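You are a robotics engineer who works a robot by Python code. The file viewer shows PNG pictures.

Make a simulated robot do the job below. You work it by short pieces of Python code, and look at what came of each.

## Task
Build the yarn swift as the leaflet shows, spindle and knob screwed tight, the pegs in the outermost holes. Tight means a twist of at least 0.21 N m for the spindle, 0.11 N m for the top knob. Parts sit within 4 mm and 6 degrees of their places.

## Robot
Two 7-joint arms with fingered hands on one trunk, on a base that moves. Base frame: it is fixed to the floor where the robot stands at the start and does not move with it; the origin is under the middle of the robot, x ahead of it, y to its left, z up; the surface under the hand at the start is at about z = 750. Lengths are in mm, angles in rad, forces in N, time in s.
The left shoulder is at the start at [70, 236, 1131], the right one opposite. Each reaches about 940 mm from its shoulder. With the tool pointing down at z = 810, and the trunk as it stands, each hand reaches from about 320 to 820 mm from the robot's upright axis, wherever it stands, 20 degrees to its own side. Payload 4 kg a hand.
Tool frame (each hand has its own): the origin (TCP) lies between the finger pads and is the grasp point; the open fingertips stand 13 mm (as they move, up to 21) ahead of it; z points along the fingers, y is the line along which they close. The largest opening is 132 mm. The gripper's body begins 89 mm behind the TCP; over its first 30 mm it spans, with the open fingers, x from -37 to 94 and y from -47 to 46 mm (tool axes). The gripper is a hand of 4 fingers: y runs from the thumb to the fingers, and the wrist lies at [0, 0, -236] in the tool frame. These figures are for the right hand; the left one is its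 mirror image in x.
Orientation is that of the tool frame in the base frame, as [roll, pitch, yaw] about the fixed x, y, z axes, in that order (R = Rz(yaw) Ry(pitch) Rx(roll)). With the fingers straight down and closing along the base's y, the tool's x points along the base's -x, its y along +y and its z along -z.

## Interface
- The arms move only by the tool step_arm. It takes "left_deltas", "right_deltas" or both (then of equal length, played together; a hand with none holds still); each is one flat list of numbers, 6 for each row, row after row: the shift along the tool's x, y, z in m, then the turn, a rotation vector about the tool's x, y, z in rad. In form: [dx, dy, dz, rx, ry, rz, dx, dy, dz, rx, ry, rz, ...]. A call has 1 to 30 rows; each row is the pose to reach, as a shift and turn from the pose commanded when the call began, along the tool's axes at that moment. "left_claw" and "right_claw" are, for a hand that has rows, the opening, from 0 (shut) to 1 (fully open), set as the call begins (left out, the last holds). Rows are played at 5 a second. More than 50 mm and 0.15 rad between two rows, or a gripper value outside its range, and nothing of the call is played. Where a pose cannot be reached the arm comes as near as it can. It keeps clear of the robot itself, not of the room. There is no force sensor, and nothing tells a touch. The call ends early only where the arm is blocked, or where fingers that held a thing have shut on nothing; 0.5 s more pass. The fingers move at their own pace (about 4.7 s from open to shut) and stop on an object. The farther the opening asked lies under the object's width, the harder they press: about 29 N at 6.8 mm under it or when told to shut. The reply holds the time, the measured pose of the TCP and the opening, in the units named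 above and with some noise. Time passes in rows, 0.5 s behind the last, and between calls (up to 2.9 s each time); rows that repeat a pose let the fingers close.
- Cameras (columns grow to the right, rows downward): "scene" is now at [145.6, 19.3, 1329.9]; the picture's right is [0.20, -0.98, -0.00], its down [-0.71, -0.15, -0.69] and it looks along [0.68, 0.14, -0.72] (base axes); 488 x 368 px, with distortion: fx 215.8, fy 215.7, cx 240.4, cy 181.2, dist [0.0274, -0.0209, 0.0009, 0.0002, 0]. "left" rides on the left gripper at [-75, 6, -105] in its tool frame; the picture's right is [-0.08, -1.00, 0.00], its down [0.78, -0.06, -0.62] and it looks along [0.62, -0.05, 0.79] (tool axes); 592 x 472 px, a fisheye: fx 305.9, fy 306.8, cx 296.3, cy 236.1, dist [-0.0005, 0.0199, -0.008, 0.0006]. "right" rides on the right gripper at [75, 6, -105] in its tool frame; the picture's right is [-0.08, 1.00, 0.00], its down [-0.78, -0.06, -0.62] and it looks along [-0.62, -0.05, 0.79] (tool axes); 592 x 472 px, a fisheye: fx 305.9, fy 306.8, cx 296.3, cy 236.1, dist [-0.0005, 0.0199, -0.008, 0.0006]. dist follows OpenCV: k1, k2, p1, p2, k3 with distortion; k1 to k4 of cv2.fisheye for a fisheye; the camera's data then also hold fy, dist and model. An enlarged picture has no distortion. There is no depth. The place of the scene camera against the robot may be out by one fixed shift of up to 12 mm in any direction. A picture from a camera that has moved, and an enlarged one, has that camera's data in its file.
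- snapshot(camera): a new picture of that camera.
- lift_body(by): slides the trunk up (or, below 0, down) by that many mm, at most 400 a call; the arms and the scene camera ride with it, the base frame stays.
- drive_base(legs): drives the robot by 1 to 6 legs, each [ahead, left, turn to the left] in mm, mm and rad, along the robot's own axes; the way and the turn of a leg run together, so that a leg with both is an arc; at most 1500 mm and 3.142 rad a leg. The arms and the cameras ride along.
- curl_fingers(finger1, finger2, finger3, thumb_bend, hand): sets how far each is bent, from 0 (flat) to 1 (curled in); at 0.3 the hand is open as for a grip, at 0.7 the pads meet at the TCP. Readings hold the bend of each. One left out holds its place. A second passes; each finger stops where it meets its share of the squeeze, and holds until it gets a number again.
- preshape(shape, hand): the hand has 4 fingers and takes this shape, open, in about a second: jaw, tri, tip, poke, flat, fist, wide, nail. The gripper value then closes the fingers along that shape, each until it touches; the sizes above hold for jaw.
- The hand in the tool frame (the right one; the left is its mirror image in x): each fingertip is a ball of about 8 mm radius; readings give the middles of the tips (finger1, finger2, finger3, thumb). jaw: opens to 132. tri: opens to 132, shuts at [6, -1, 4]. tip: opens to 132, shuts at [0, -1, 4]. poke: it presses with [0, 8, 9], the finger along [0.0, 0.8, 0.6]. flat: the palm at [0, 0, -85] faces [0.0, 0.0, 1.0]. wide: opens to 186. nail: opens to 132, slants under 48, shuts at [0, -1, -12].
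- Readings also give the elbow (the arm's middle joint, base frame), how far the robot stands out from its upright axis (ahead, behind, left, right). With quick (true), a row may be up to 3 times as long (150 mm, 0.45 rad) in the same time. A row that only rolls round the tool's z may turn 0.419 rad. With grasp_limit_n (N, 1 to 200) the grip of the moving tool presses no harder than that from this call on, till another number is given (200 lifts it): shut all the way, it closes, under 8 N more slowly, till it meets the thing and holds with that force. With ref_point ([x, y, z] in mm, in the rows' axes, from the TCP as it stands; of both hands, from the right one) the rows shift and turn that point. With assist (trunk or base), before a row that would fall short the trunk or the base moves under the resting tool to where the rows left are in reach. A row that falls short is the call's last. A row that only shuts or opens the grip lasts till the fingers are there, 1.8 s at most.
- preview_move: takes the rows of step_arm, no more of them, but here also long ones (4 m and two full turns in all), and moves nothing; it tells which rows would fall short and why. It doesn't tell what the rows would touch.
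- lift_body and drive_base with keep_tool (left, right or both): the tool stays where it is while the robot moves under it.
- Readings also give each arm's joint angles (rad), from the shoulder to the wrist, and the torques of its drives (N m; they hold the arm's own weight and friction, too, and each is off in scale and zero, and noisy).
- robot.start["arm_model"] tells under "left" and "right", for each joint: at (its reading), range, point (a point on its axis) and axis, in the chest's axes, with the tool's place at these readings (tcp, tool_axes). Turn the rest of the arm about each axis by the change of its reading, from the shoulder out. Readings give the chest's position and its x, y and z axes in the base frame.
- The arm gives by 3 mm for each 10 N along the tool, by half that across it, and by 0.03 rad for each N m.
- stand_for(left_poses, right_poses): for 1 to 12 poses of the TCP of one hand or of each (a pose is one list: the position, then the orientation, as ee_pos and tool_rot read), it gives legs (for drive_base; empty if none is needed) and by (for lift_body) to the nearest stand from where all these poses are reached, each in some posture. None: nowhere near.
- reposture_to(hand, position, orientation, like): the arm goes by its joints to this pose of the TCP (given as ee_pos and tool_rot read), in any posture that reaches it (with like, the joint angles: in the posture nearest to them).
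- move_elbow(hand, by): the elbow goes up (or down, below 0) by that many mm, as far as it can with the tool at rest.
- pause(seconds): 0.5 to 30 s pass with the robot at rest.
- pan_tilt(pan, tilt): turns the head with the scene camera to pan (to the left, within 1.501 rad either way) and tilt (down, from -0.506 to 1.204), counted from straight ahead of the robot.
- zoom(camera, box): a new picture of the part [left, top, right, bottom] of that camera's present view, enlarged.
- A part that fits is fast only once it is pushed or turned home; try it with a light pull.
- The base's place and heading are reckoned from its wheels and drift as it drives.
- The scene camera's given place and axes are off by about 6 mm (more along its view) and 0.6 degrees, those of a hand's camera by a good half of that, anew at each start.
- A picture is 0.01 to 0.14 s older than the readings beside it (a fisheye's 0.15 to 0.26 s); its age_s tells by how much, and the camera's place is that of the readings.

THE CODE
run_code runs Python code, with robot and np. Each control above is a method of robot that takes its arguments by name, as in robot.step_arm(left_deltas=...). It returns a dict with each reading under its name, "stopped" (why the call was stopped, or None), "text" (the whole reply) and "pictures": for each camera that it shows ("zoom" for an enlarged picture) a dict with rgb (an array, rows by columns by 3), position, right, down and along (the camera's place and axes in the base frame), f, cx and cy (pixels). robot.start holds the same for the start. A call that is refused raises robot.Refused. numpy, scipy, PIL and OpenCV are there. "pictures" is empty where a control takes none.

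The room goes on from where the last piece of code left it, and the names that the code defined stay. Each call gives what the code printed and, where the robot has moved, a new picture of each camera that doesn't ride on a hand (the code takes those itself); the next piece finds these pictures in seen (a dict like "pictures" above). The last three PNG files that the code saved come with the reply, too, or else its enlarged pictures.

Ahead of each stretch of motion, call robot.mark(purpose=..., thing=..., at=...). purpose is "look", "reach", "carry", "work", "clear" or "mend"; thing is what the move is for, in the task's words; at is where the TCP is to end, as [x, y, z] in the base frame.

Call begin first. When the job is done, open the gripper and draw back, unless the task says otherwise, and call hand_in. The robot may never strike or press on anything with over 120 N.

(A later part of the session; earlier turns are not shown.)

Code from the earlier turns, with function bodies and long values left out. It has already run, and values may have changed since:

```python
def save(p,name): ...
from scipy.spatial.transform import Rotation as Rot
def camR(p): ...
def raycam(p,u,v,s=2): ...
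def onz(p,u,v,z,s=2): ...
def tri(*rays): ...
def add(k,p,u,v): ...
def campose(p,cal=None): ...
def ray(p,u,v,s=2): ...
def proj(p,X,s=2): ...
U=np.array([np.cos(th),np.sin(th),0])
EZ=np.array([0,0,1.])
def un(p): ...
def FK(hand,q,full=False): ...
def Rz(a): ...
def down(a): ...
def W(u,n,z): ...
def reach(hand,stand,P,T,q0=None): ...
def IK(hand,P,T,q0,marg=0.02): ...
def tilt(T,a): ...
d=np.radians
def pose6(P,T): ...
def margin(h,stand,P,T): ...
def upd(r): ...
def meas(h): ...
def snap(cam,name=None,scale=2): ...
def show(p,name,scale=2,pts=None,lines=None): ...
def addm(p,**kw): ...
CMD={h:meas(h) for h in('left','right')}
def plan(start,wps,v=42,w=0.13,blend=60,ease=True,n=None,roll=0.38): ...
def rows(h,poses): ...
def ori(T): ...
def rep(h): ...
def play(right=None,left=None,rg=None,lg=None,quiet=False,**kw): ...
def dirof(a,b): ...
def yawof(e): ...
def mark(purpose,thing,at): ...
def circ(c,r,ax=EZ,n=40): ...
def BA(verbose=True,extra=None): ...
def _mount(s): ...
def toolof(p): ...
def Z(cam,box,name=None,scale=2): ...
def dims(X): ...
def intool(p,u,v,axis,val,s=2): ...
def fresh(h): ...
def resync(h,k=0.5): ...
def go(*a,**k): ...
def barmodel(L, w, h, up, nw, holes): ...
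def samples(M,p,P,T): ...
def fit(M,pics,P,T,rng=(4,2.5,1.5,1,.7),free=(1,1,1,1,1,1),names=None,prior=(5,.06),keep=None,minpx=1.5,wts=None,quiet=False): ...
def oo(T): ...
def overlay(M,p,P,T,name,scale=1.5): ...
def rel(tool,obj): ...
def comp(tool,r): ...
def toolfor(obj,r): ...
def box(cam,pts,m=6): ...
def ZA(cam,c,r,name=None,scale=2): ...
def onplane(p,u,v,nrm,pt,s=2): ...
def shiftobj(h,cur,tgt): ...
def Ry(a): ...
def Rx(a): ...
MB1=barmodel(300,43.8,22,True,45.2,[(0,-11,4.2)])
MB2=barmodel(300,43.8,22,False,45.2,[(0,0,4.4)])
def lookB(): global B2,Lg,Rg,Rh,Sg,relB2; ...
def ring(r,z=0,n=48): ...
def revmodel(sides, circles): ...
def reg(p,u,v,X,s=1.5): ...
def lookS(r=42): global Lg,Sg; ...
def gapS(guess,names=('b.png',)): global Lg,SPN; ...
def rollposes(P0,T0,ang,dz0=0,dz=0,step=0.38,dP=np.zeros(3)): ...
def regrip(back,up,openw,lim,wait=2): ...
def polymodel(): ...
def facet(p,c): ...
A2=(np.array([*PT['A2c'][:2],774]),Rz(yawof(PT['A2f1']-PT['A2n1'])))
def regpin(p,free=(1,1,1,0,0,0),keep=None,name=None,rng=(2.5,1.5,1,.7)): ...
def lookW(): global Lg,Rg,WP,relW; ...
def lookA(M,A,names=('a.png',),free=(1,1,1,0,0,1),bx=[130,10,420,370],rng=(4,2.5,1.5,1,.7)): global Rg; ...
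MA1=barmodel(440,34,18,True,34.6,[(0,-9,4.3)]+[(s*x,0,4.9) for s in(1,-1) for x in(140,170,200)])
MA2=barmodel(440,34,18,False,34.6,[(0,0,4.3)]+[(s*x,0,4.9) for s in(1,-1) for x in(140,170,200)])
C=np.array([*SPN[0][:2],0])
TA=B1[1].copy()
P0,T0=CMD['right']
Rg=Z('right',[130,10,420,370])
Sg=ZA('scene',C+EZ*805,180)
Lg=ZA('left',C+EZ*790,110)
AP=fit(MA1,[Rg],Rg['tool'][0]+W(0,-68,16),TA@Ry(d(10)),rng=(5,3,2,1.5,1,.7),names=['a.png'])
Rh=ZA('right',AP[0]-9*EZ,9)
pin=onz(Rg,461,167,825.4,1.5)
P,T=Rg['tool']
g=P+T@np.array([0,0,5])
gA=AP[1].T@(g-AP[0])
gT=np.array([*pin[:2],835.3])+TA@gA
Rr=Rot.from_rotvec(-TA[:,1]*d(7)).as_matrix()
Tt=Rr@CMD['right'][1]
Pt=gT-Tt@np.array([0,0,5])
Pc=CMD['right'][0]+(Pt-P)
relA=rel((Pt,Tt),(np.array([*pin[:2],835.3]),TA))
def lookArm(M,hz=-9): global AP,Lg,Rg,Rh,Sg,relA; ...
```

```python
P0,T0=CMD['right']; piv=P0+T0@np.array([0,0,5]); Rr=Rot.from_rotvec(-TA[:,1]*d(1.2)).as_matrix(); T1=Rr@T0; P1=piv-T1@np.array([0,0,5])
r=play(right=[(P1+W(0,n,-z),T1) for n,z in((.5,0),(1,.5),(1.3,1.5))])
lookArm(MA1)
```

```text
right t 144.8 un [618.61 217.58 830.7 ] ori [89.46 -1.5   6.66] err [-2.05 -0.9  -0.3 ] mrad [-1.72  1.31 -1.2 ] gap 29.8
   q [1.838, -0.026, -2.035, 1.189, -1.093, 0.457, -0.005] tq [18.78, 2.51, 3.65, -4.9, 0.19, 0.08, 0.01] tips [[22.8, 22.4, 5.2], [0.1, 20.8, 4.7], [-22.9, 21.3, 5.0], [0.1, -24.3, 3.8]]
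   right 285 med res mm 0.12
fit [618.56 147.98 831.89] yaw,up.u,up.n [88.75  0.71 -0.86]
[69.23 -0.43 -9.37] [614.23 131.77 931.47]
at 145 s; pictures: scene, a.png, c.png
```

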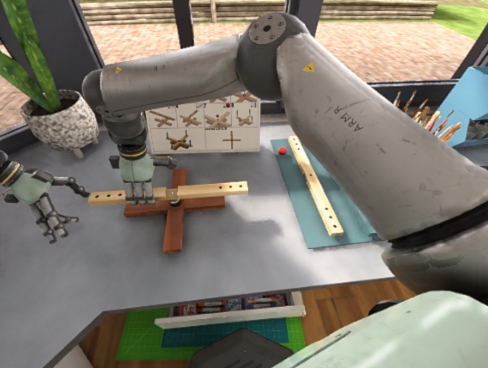

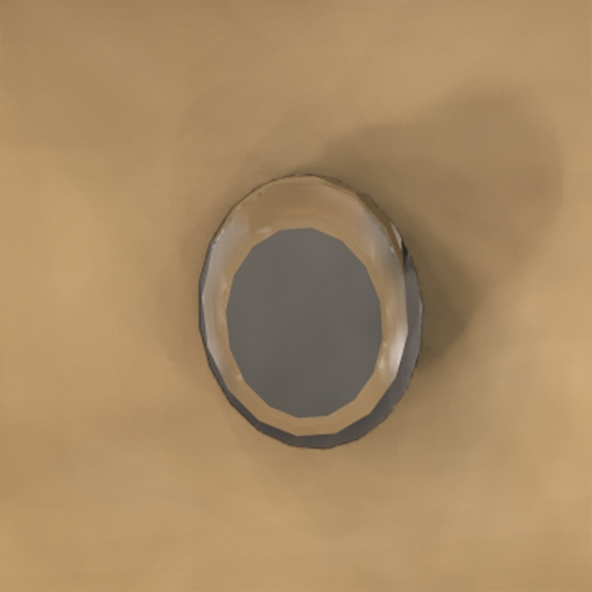

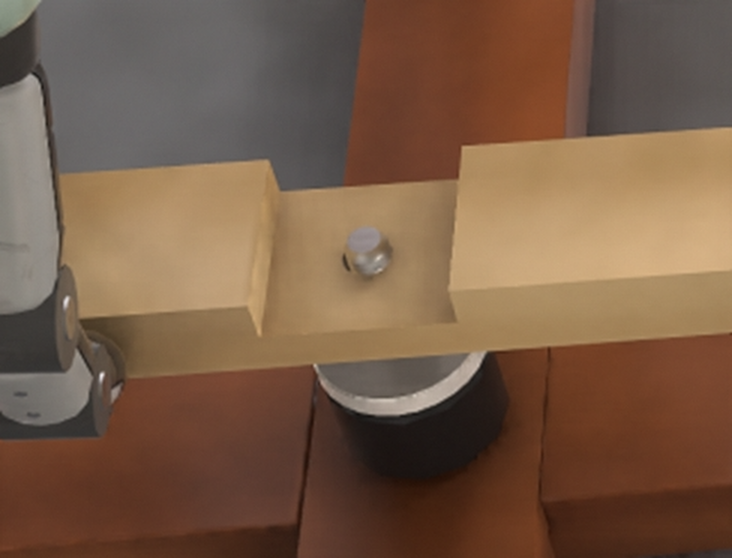

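```python
mark('carry','lower arm',CMD['right'][0]-EZ*16)
P0,T0=CMD['right']
r=play(right=[(P0+W(.3,-.2,-z),T0) for z in(2,4.5,7)]); lookArm(MA1)
if AP[0][2]<827 and abs(oo(AP[1])[2])<2.5:
    P0,T0=CMD['right']; dz=AP[0][2]-816.5+2
    r=play(right=[(P0-EZ*dz*f,T0) for f in(.3,.6,.85,1)]); lookArm(MA1)
```

```text
right t 146.4 un [620.36 219.83 825.1 ] ori [89.35 -1.48  6.67] err [-0.6   1.55  1.1 ] mrad [-1.72  1.31 -3.2 ] gap 29.7
   q [1.827, -0.033, -2.04, 1.176, -1.087, 0.452, -0.007] tq [19.12, 0.75, 3.84, -5.41, 0.29, 0.19, 0.0] tips [[22.8, 22.4, 5.2], [0.1, 20.8, 4.7], [-22.9, 21.3, 5.0], [0.1, -24.3, 3.8]]
   right 291 med res mm 0.13
fit [619.87 148.91 824.72] yaw,up.u,up.n [88.8   0.81 -0.89]
[69.28 -0.34 -9.3 ] [615.5  132.7  924.37]
right t 147.7 un [620.22 218.82 812.9 ] ori [89.41 -1.49  6.72] err [-0.74  0.54 -0.88] mrad [-0.72  1.3  -2.2 ] gap 29.2
   q [1.808, -0.033, -2.047, 1.173, -1.077, 0.438, -0.009] tq [18.44, 1.21, 2.95, -4.56, 0.0, -0.11, 0.09] tips [[22.8, 22.4, 5.2], [0.1, 20.8, 4.7], [-22.9, 21.3, 5.0], [0.1, -24.3, 3.8]]
   right 290 med res mm 0.12
fit [619.61 148.53 816.29] yaw,up.u,up.n [88.46  0.16  0.53]
[ 69.07   0.21 -10.96] [615.52 132.48 914.27]
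at 148 s; pictures: scene, a.png, c.png
```

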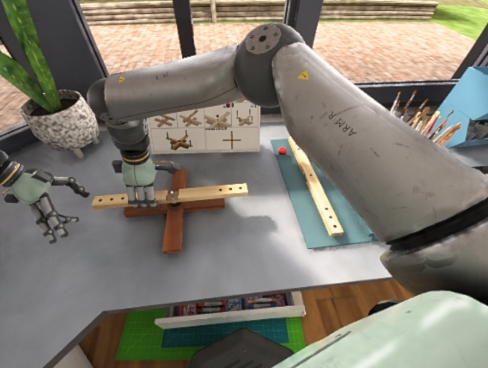

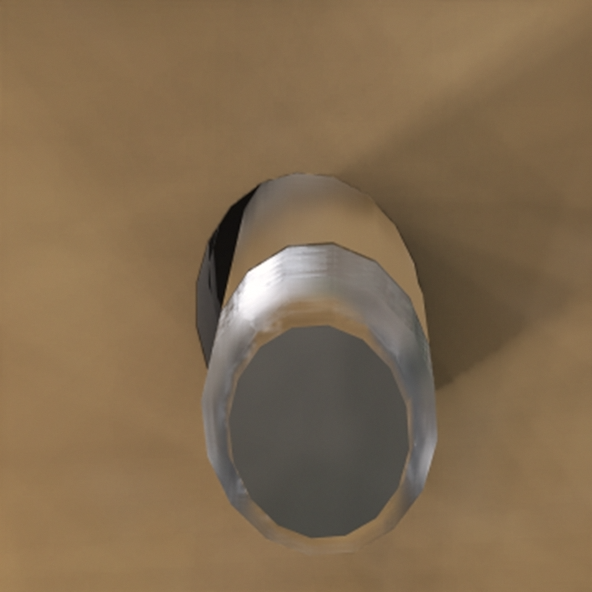

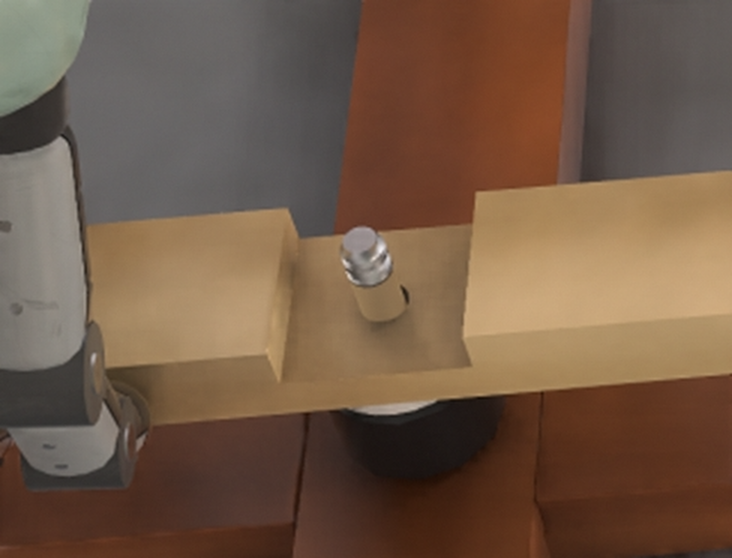

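```python
P0,T0=CMD['right']
gA2=A2[0]+A2[1]@np.array([55,0.5,0]); TA2=down(yawof(A2[1][:,0]))
mark('clear','lower arm',P0+EZ*60)
r=play(right=[(P0+EZ*.5,T0),(P0+EZ*1,T0),(P0+EZ*1,T0)],rg=52,quiet=True)
mark('reach','upper arm',gA2)
r=go(right=[(P0+EZ*65,T0),(gA2+W(-10,40,100),TA2),(gA2+EZ*50,TA2),(gA2+EZ*20,TA2)],w=.145,blend=40)
a=lookA(MA2,A2)
Sg=ZA('scene',C+EZ*805,200); Lg=ZA('left',C+EZ*800,70)
A1=fit(MA1,[Sg,Lg],C+EZ*817.2,TA,rng=(5,3,2,1.5,1,.7),names=['b.png','c.png'])
```

```text
right t 153.4 un [ 730.05 -307.43  795.  ] ori [-0.44  0.    0.03] err [-3.28  1.27  1.  ] mrad [ 0.59 -0.01  4.59] gap 51.5
   q [1.887, 0.951, -2.211, 1.328, -1.241, 0.272, 0.646] tq [15.68, -4.8, 4.06, -2.91, -0.08, 0.06, 0.08] tips [[22.8, 34.0, 4.8], [0.5, 33.9, 5.0], [-22.8, 34.1, 4.9], [-0.1, -35.3, 3.3]]
   right 295 med res mm 0.10
fit [ 676.26 -307.75  770.84] yaw,up.u,up.n [-0.68  0.    0.  ]
tool [ 730.22 -306.64  794.83] [-0.48 -0.13  0.06] obj in tool [53.89 -1.59 24.11] tool in obj [53.94  1.75 23.99]
   scene 752 med res mm 0.27
   left 186 med res mm 0.06
fit [619.35 147.69 817.83] yaw,up.u,up.n [88.61 -0.27  0.1 ]
at 153 s; pictures: scene, a.png, b.png, c.png
```

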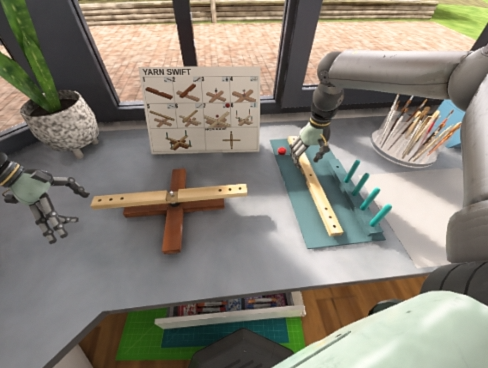

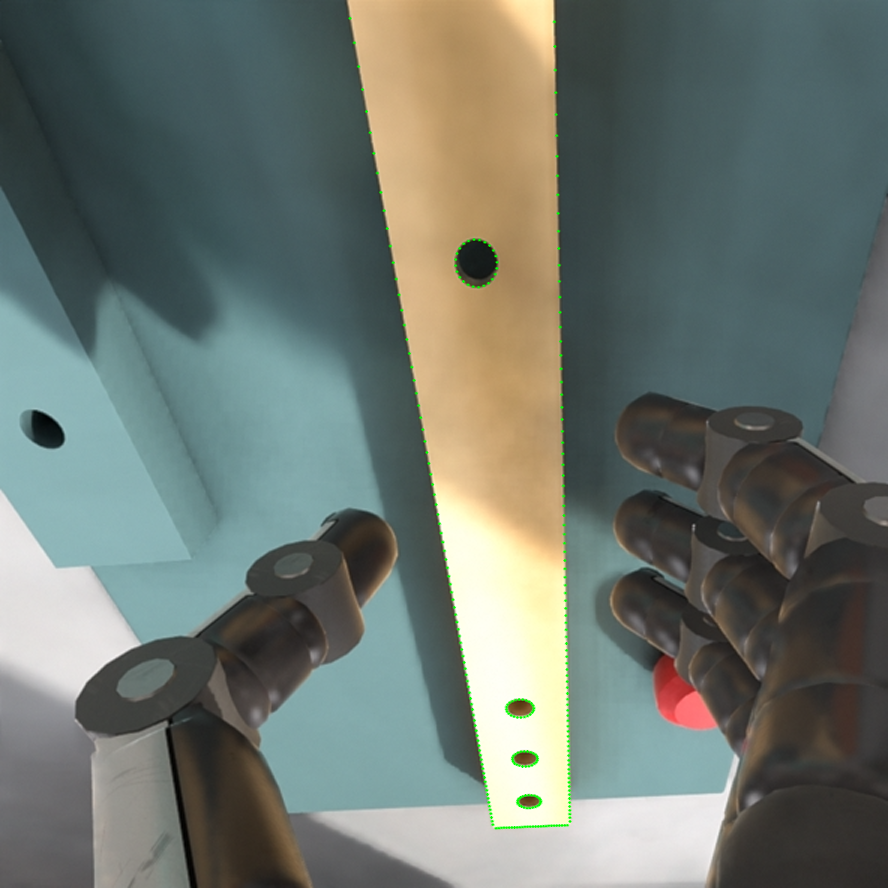

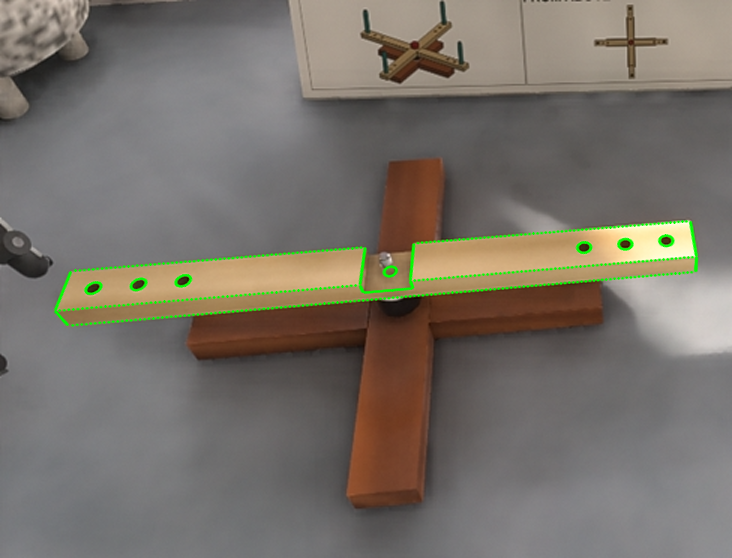

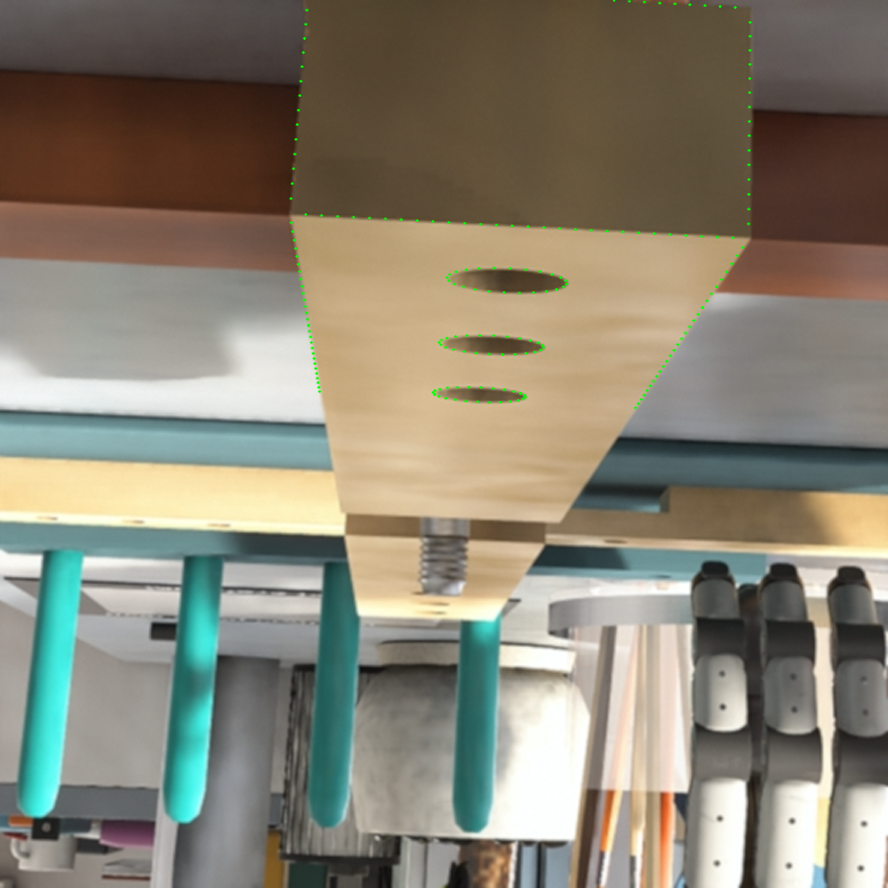

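```python
P0,T0=CMD['right']; P1=P0+W(0.5,-.5,-23)
r=go(right=[(P1,T0)],v=12,rg=40)
r=play(right=[(P1,T0)]*4,rg=0,grasp_limit_n=200)
a=lookA(MA2,a,names=())
w=[un(onz(Rg,*proj(Rg,a[0]+a[1]@np.array([0,s*17,0])),774)) for s in(1,-1)]; print('width',w[0]-w[1])
relA=rel(Rg['tool'],a)
mark('carry','upper arm',C+U*55+EZ*815)
r=go(right=[(P1+EZ*35,tilt(T0,d(1))),(P1+W(-20,20,62),tilt(T0,d(1)))],v=24)
Rg=Z('right',[130,10,420,370]); c=comp(Rg['tool'],relA); Sg=ZA('scene',c[0],190); Lg=ZA('left',c[0],230)
A2=fit(MA2,[Rg],*c,rng=(5,3,2,1.5,1,.7),names=['a.png']); relA=rel(Rg['tool'],A2); print(relA)
a=fit(MA2,[Sg,Lg],*A2,names=[None,'c.png'],rng=(3,2,1.5,1,.7))
```

```text
right t 154.6 un [ 732.38 -309.85  771.8 ] ori [-0.5   0.    0.15] err [-1.45 -0.65  0.8 ] mrad [ 2.59 -0.03  3.59] gap 40.4
   q [1.833, 0.942, -2.21, 1.299, -1.196, 0.265, 0.641] tq [16.16, -3.95, 3.88, -2.61, -0.08, 0.06, 0.08] tips [[23.8, 27.3, 5.7], [-0.5, 28.1, 5.0], [-22.8, 28.5, 4.8], [0.1, -29.9, 3.2]]
right t 156.6 un [ 732.35 -309.94  771.6 ] ori [-0.5   0.    0.15] err [-1.49 -0.74  0.6 ] mrad [ 2.59 -0.03  3.59] gap 30.3
   q [1.833, 0.942, -2.21, 1.3, -1.196, 0.265, 0.641] tq [15.99, -4.45, 4.47, -3.03, -0.1, 0.13, -0.07] tips [[23.1, 21.3, 5.5], [-0.3, 21.8, 4.4], [-23.1, 21.2, 5.0], [0.4, -24.2, 3.1]]
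   right 259 med res mm 0.09
fit [ 677.91 -310.62  774.1 ] yaw,up.u,up.n [-1.13  0.    0.  ]
tool [ 733.36 -310.34  770.71] [-0.57 -0.06  0.14] obj in tool [55.45 -0.82 -3.33] tool in obj [55.43  1.37 -3.39]
width [ 0.67 34.02  0.  ]
right t 157.9 un [ 713.28 -289.19  833.8 ] ori [-0.56 -0.86  0.1 ] err [-0.55  0.01  0.8 ] mrad [ 1.57 -2.47  2.56] gap 29.8
   q [1.969, 0.969, -2.185, 1.428, -1.333, 0.276, 0.702] tq [15.43, -6.79, 4.57, -3.74, -0.07, 0.33, -0.03] tips [[22.8, 22.0, 5.8], [-0.3, 21.8, 4.4], [-23.1, 21.2, 5.0], [0.4, -24.2, 3.1]]
   right 253 med res mm 0.09
fit [ 657.38 -288.41  834.79] yaw,up.u,up.n [-1.08 -0.19  1.31]
(array([55.56, -0.66, -1.96]), array([[-1.  , -0.01,  0.02],
       [-0.01,  1.  ,  0.03],
       [-0.02,  0.03, -1.  ]]))
   scene 526 med res mm 0.27
   left 278 med res mm 0.31
fit [ 657.97 -289.61  835.46] yaw,up.u,up.n [-1.05 -0.46  1.53]
at 158 s; pictures: scene, a.png, c.png
```

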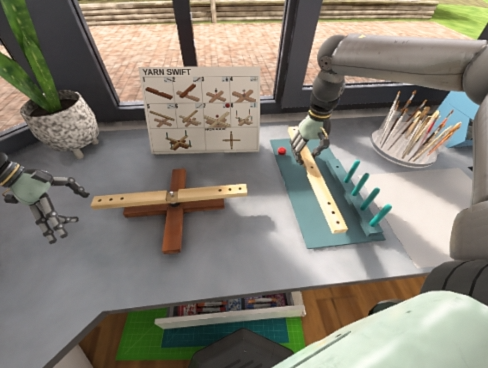

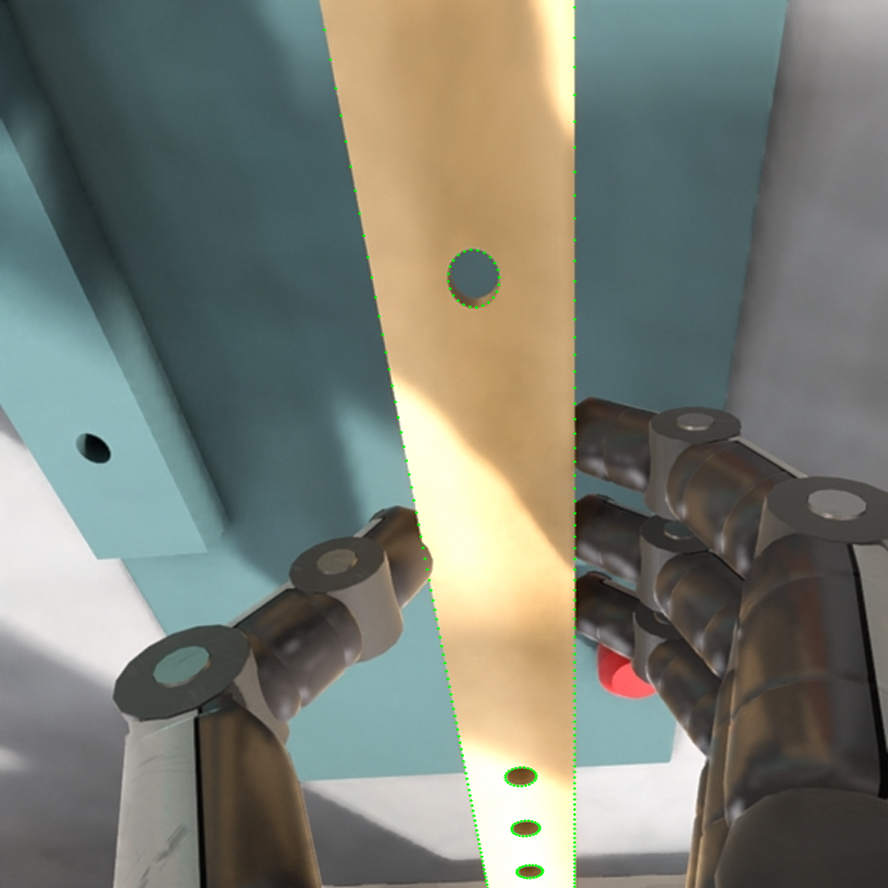

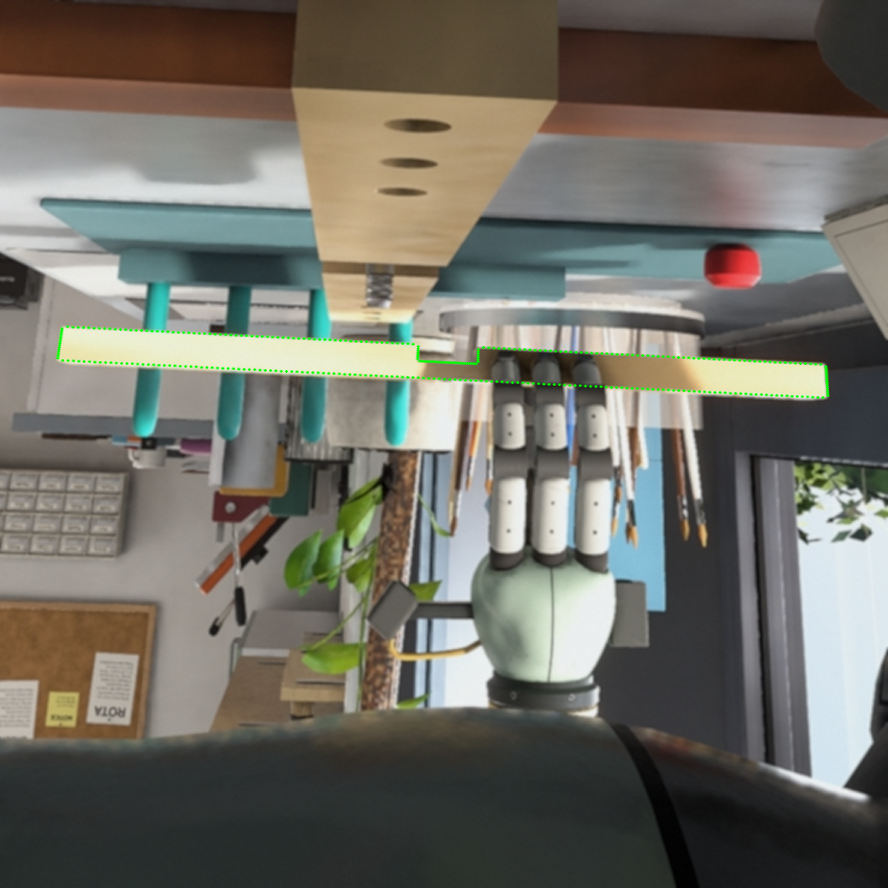

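```python
TU=Rz(yawof(A1[1][:,0])-np.pi/2)
Pt,Tt=toolfor((C+EZ*841,TU),relA)
r=go(right=[(W(678,-220,858),Tt),(Pt+W(0,-.7,18),Tt),(Pt+W(0.5,-.7,0),Tt)],blend=40)
lookArm(MA2,-4); Lg=ZA('left',C+EZ*825,45,'b.png',1.5)
```

```text
right t 161.1 un [676.34 148.13 836.3 ] ori [-0.88 -1.23  1.71] err [ 1.01  1.34 -1.52] mrad [ 2.04 -0.28 -1.71] gap 30.0
   q [1.831, 0.019, -2.08, 1.054, -1.222, 0.503, 1.346] tq [20.5, 2.4, 3.3, -4.86, 0.07, 0.2, 0.03] tips [[22.8, 22.0, 5.8], [-0.3, 21.8, 4.4], [-23.1, 21.2, 5.0], [0.4, -24.2, 3.1]]
   right 253 med res mm 0.10
fit [619.63 150.26 838.69] yaw,up.u,up.n [-1.38 -0.1   0.2 ]
[55.53 -0.64 -1.65] [603.83 154.85 947.59]
at 161 s; pictures: scene, a.png, c.png, b.png
```

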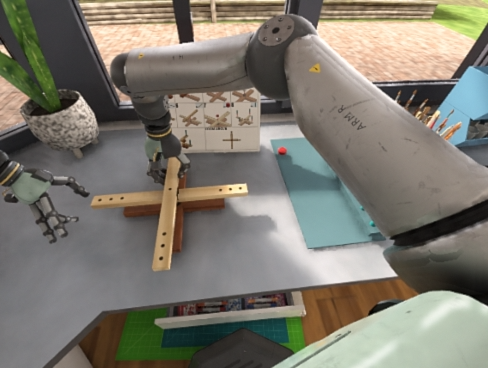

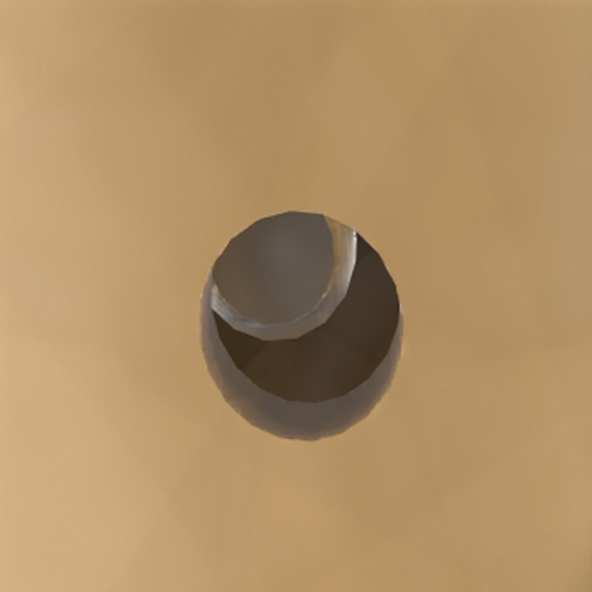

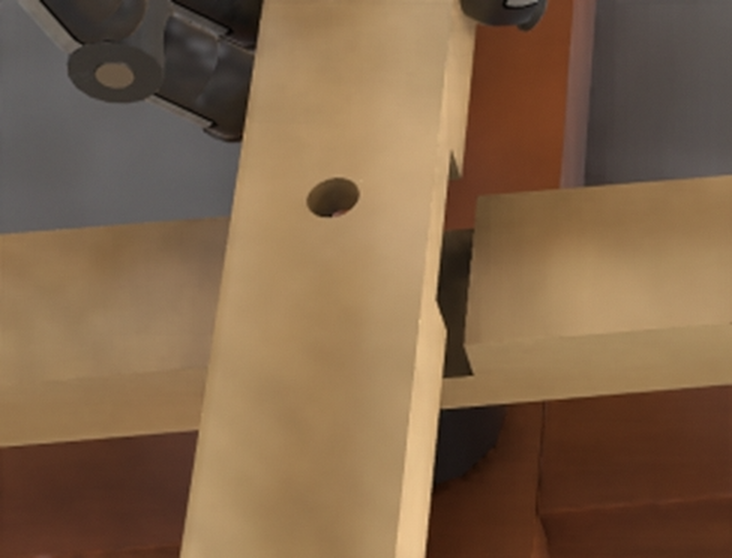

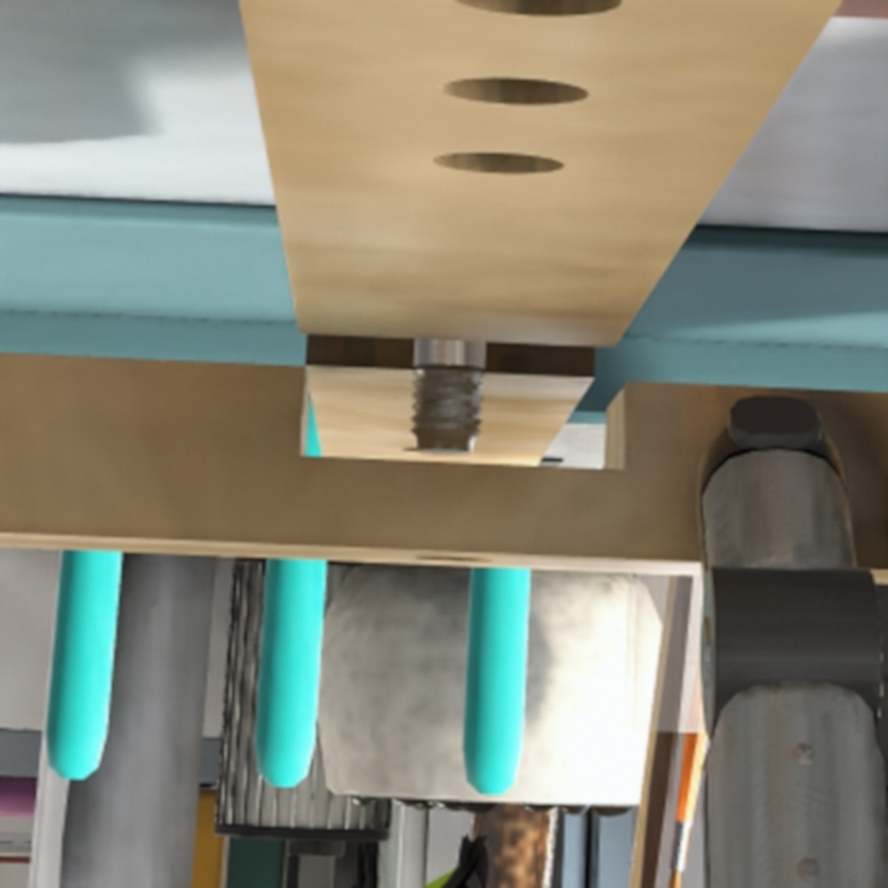

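```python
off=onz(Rh,301.5,325.5,AP[0][2],1)-onz(Rh,271,253,AP[0][2]-11.3,1); off[2]=0; print(un(off))
P0,T0=CMD['right']
r=play(right=[(P0-off*.6-EZ*.5,T0),(P0-off*.6-EZ*2,T0)])
lookArm(MA2,-4); Lg=ZA('left',C+EZ*825,35,'b.png',1)
```

```text
[1.54 1.51 0.  ]
right t 161.7 un [676.23 147.21 835.  ] ori [-0.99 -1.12  1.71] err [ 1.82  1.33 -0.82] mrad [ 2.01 -2.28 -3.7 ] gap 30.0
   q [1.829, 0.028, -2.075, 1.066, -1.22, 0.496, 1.351] tq [19.58, 1.54, 4.37, -4.47, 0.03, 0.28, 0.12] tips [[22.8, 22.0, 5.8], [-0.3, 21.8, 4.4], [-23.1, 21.2, 5.0], [0.4, -24.2, 3.1]]
   right 253 med res mm 0.10
fit [620.21 146.89 838.47] yaw,up.u,up.n [-1.47 -0.06  0.21]
[55.5  -0.64 -1.65] [604.43 151.45 947.39]
at 162 s; pictures: scene, a.png, c.png, b.png
```

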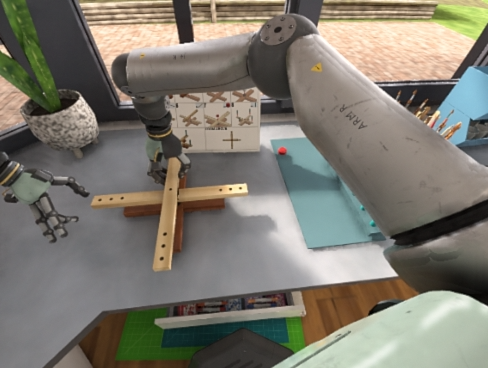

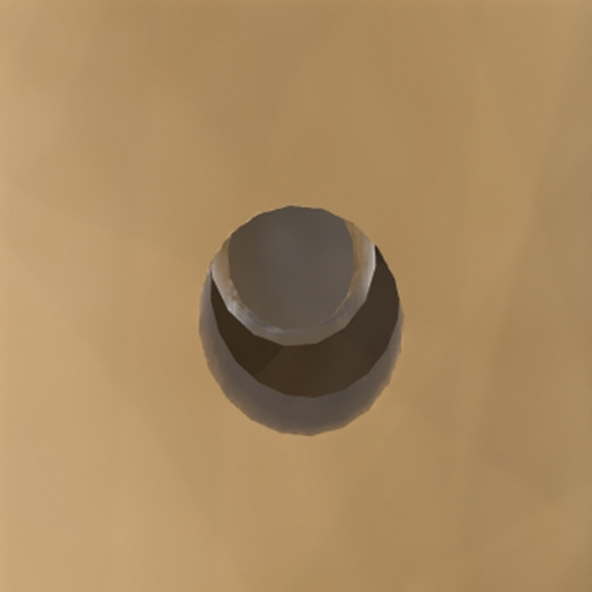

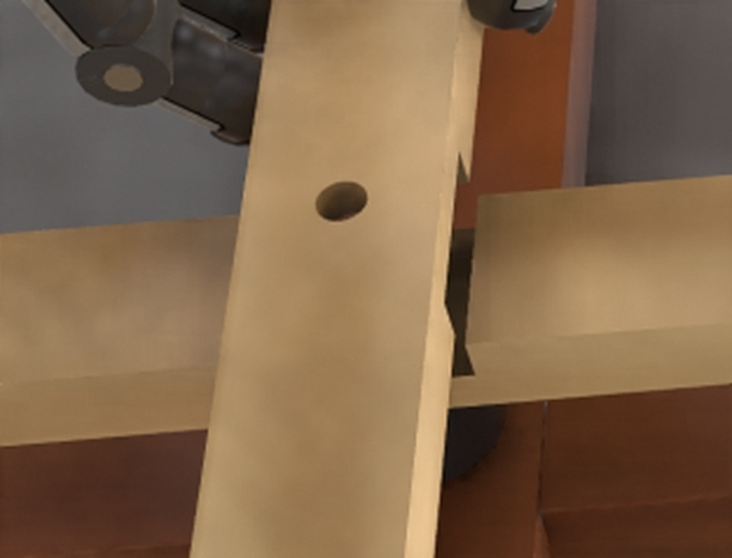

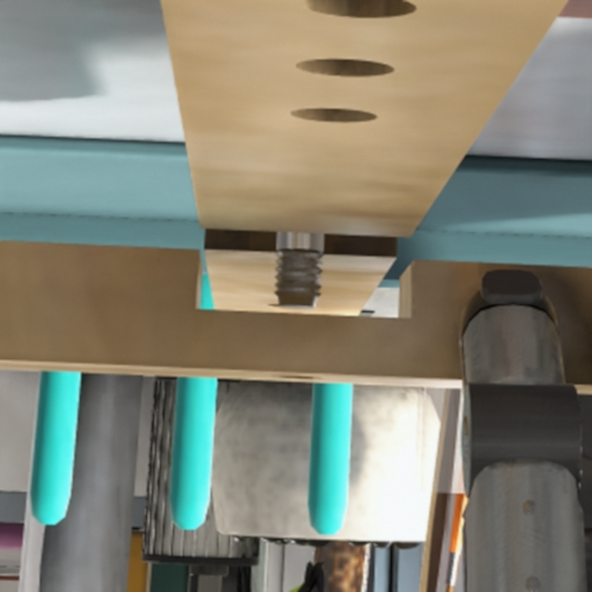

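```python
off=onz(Rh,301,320.5,AP[0][2],1)-onz(Rh,291.5,259,AP[0][2]-10.5,1); off[2]=0; print(un(off))
P0,T0=CMD['right']
r=play(right=[(P0-off*.9-EZ*z,T0) for z in(.5,2,4,6)])
lookArm(MA2,-2); Lg=ZA('left',C+EZ*822,35,'b.png',1)
```

```text
[1.09 0.54 0.  ]
right t 162.9 un [675.48 146.31 828.7 ] ori [-0.94 -1.46  1.6 ] err [ 2.06  0.91 -1.12] mrad [ 0.1   3.75 -2.66] gap 30.0
   q [1.819, 0.031, -2.073, 1.073, -1.215, 0.483, 1.354] tq [19.8, 2.28, 3.53, -4.12, -0.09, 0.32, 0.01] tips [[22.8, 22.0, 5.8], [-0.3, 21.8, 4.4], [-23.1, 21.2, 5.0], [0.4, -24.2, 3.1]]
   right 257 med res mm 0.11
fit [618.67 148.06 832.37] yaw,up.u,up.n [-1.49  1.47  0.65]
[55.38 -0.42 -3.43] [602.72 152.59 939.49]
at 163 s; pictures: scene, a.png, c.png, b.png
```

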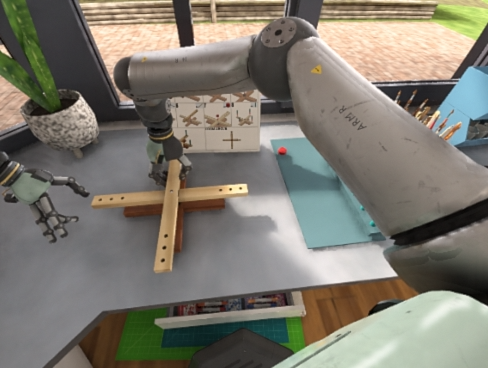

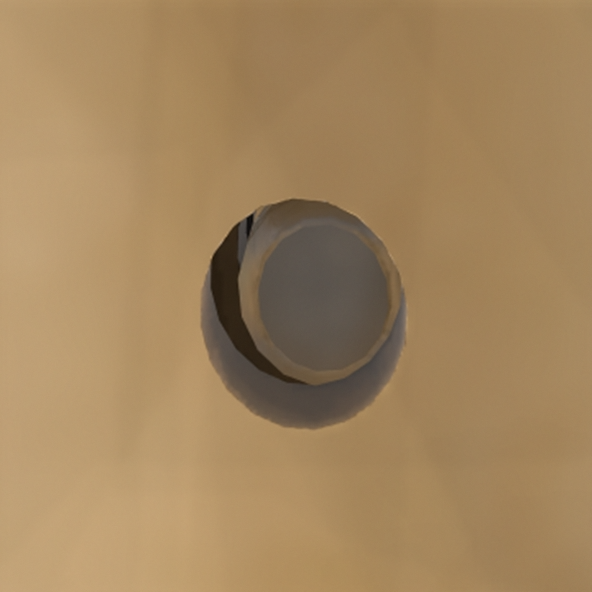

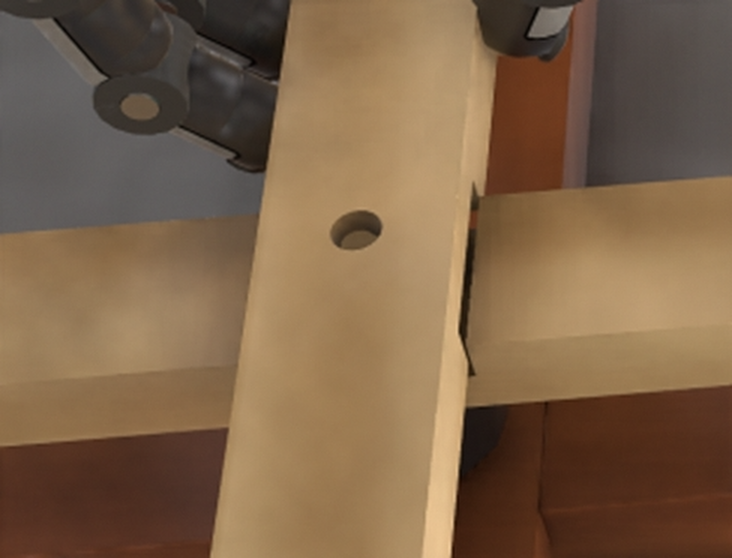

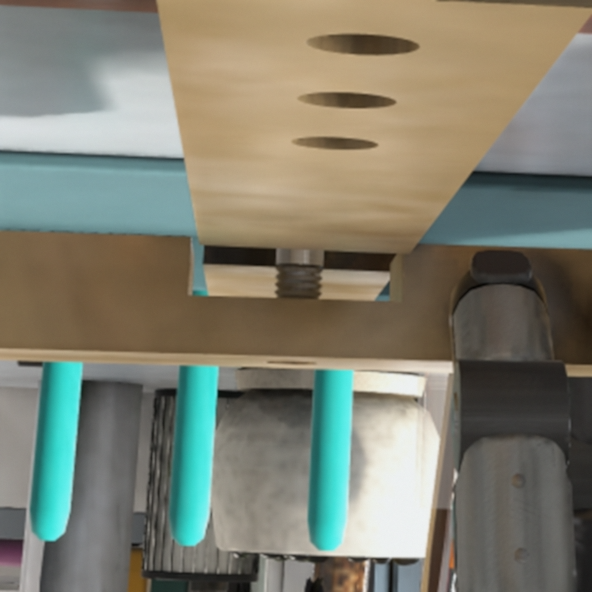

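```python
off=onz(Rh,304,314,AP[0][2],1)-onz(Rh,325,297,AP[0][2]-6,1); off[2]=0; print(un(off))
P0,T0=CMD['right']
r=play(right=[(P0+W(.7,.5,.5),T0),(P0+W(1,.7,0),T0),(P0+W(1,.7,-1.5),T0)])
lookArm(MA2,-2); Lg=ZA('left',C+EZ*822,35,'b.png',1)
```

```text
[-0.3  -0.79  0.  ]
right t 163.8 un [674.53 146.01 827.6 ] ori [-0.94 -1.35  1.6 ] err [ 0.1  -0.09 -0.72] mrad [ 0.07  1.75 -2.66] gap 30.0
   q [1.817, 0.033, -2.073, 1.073, -1.213, 0.482, 1.356] tq [20.08, 0.73, 3.0, -5.39, -0.11, 0.28, 0.03] tips [[22.8, 22.0, 5.8], [-0.3, 21.8, 4.4], [-23.1, 21.2, 5.0], [0.4, -24.2, 3.1]]
   right 252 med res mm 0.08
fit [617.98 146.87 830.77] yaw,up.u,up.n [-1.59  0.16  0.31]
[55.56 -0.44 -2.04] [602.31 151.13 939.29]
at 164 s; pictures: scene, a.png, c.png, b.png
```

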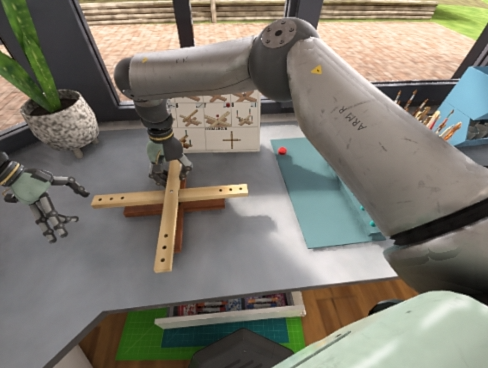

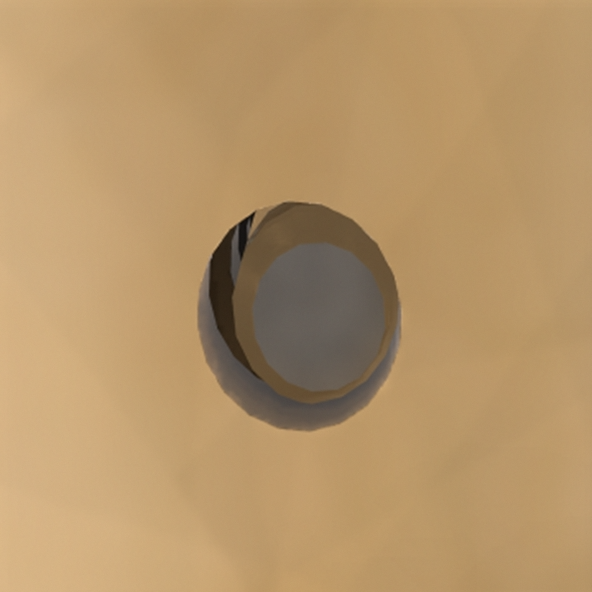

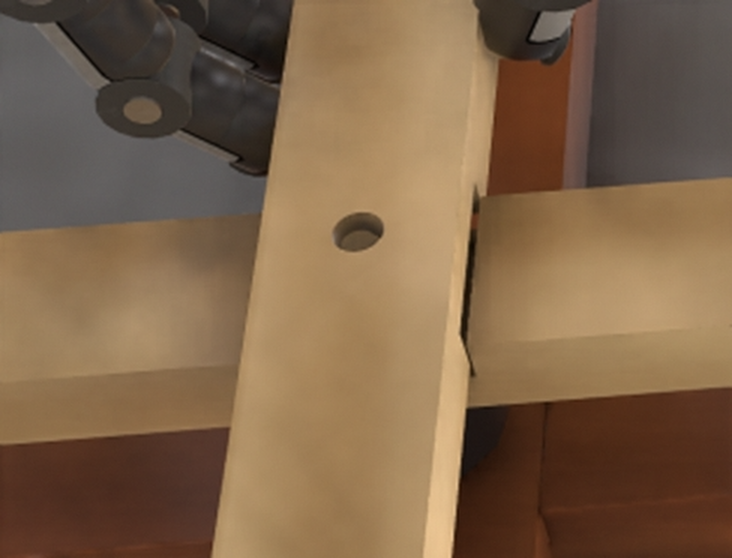

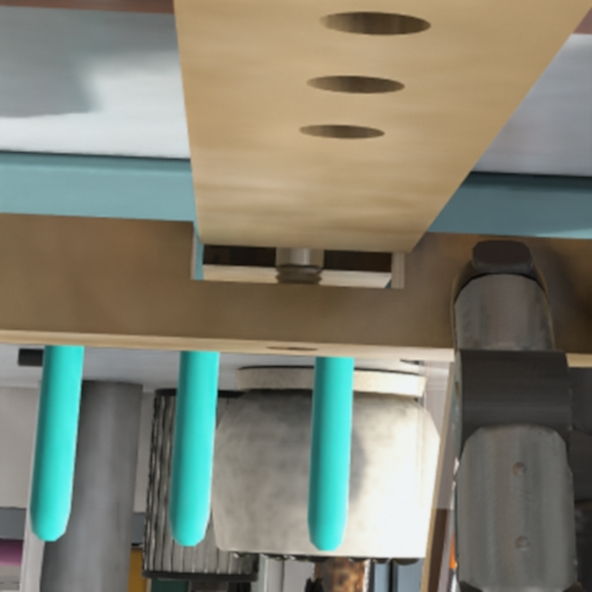

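```python
def lookA1():
    global A1
    S_=ZA('scene',C+EZ*805,200); L_=ZA('left',C+EZ*800,70)
    A1=fit(MA1,[S_,L_],*A1,rng=(5,3,2,1.5,1,.7),keep=lambda j,X,uv:np.abs(X[:,0])>30,quiet=True); print('A1',un(A1[0]),oo(A1[1]))
lookA1()
P0,T0=CMD['right']
r=play(right=[(P0+W(.6,.6,0),T0),(P0+W(.9,.9,-.7),T0)])
lookArm(MA2,-2); Lg=ZA('left',C+EZ*822,35,'b.png',1); lookA1()
```

```text
A1 [619.34 147.58 817.64] [88.18 -0.23  0.09]
right t 164.6 un [676.35 145.47 826.5 ] ori [-0.83 -1.35  1.6 ] err [ 1.03 -1.53 -1.12] mrad [ 0.07  1.75 -0.66] gap 30.0
   q [1.815, 0.03, -2.077, 1.065, -1.213, 0.483, 1.351] tq [19.95, 1.5, 4.02, -4.79, -0.03, 0.2, 0.03] tips [[22.8, 22.0, 5.8], [-0.3, 21.8, 4.4], [-23.1, 21.2, 5.0], [0.4, -24.2, 3.1]]
   right 252 med res mm 0.11
fit [620.07 147.18 828.79] yaw,up.u,up.n [-1.31  0.13  0.99]
[55.62 -0.64 -1.97] [604.48 151.87 937.39]
A1 [619.35 147.7  817.71] [88.2  -0.22  0.11]
at 165 s; pictures: scene, a.png, c.png, b.png
```

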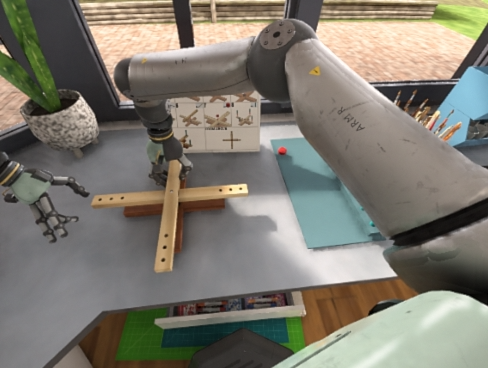

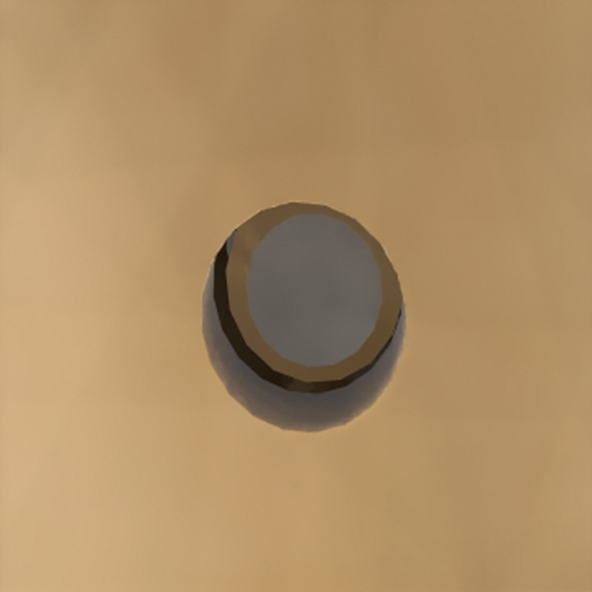

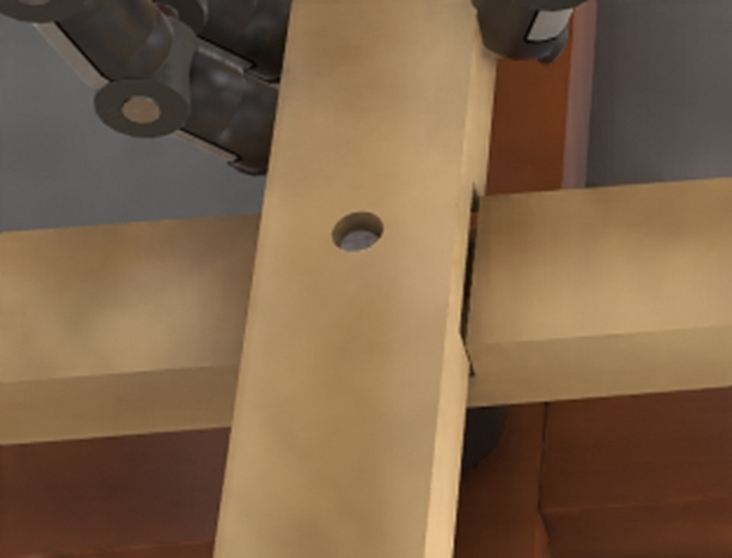

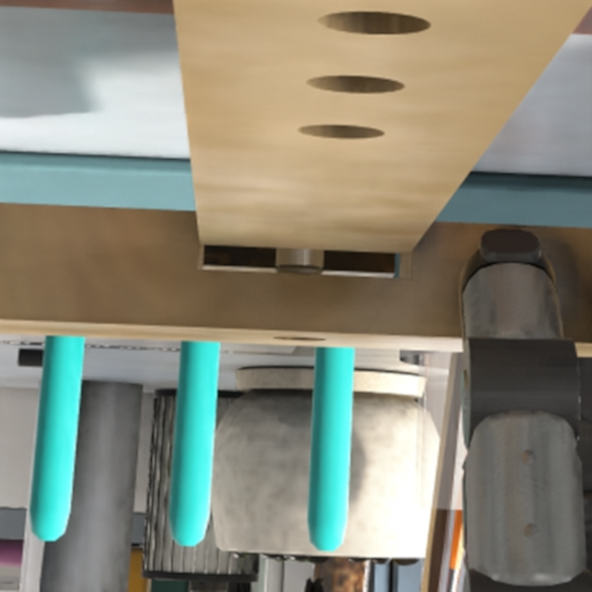

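```python
P0,T0=CMD['right']; c=P0+T0@relA[0]; I3=np.eye(3)
r=play(right=[shiftobj('right',(c,I3),(c+W(-.15,.5,-z),Rz(d(-.3)))) for z in(.7,2,3.5,5.5)])
lookArm(MA2,0); Lg=ZA('left',C+EZ*822,35,'b.png',1); lookA1()
```

```text
right t 165.6 un [675.1  147.93 822.6 ] ori [-0.99 -1.24  1.49] err [-0.07  0.72  0.48] mrad [-1.96 -0.21  1.62] gap 30.0
   q [1.808, 0.028, -2.077, 1.066, -1.208, 0.476, 1.354] tq [18.69, 1.32, 3.58, -4.35, -0.13, 0.39, 0.07] tips [[22.8, 22.0, 5.8], [-0.3, 21.8, 4.4], [-23.1, 21.2, 5.0], [0.4, -24.2, 3.1]]
   right 252 med res mm 0.11
fit [620.18 147.28 825.81] yaw,up.u,up.n [-1.37 -0.01  0.65]
[55.61 -0.63 -1.96] [604.34 151.8  934.4 ]
A1 [619.33 147.58 817.78] [88.26 -0.25  0.12]
at 166 s; pictures: scene, a.png, c.png, b.png
```

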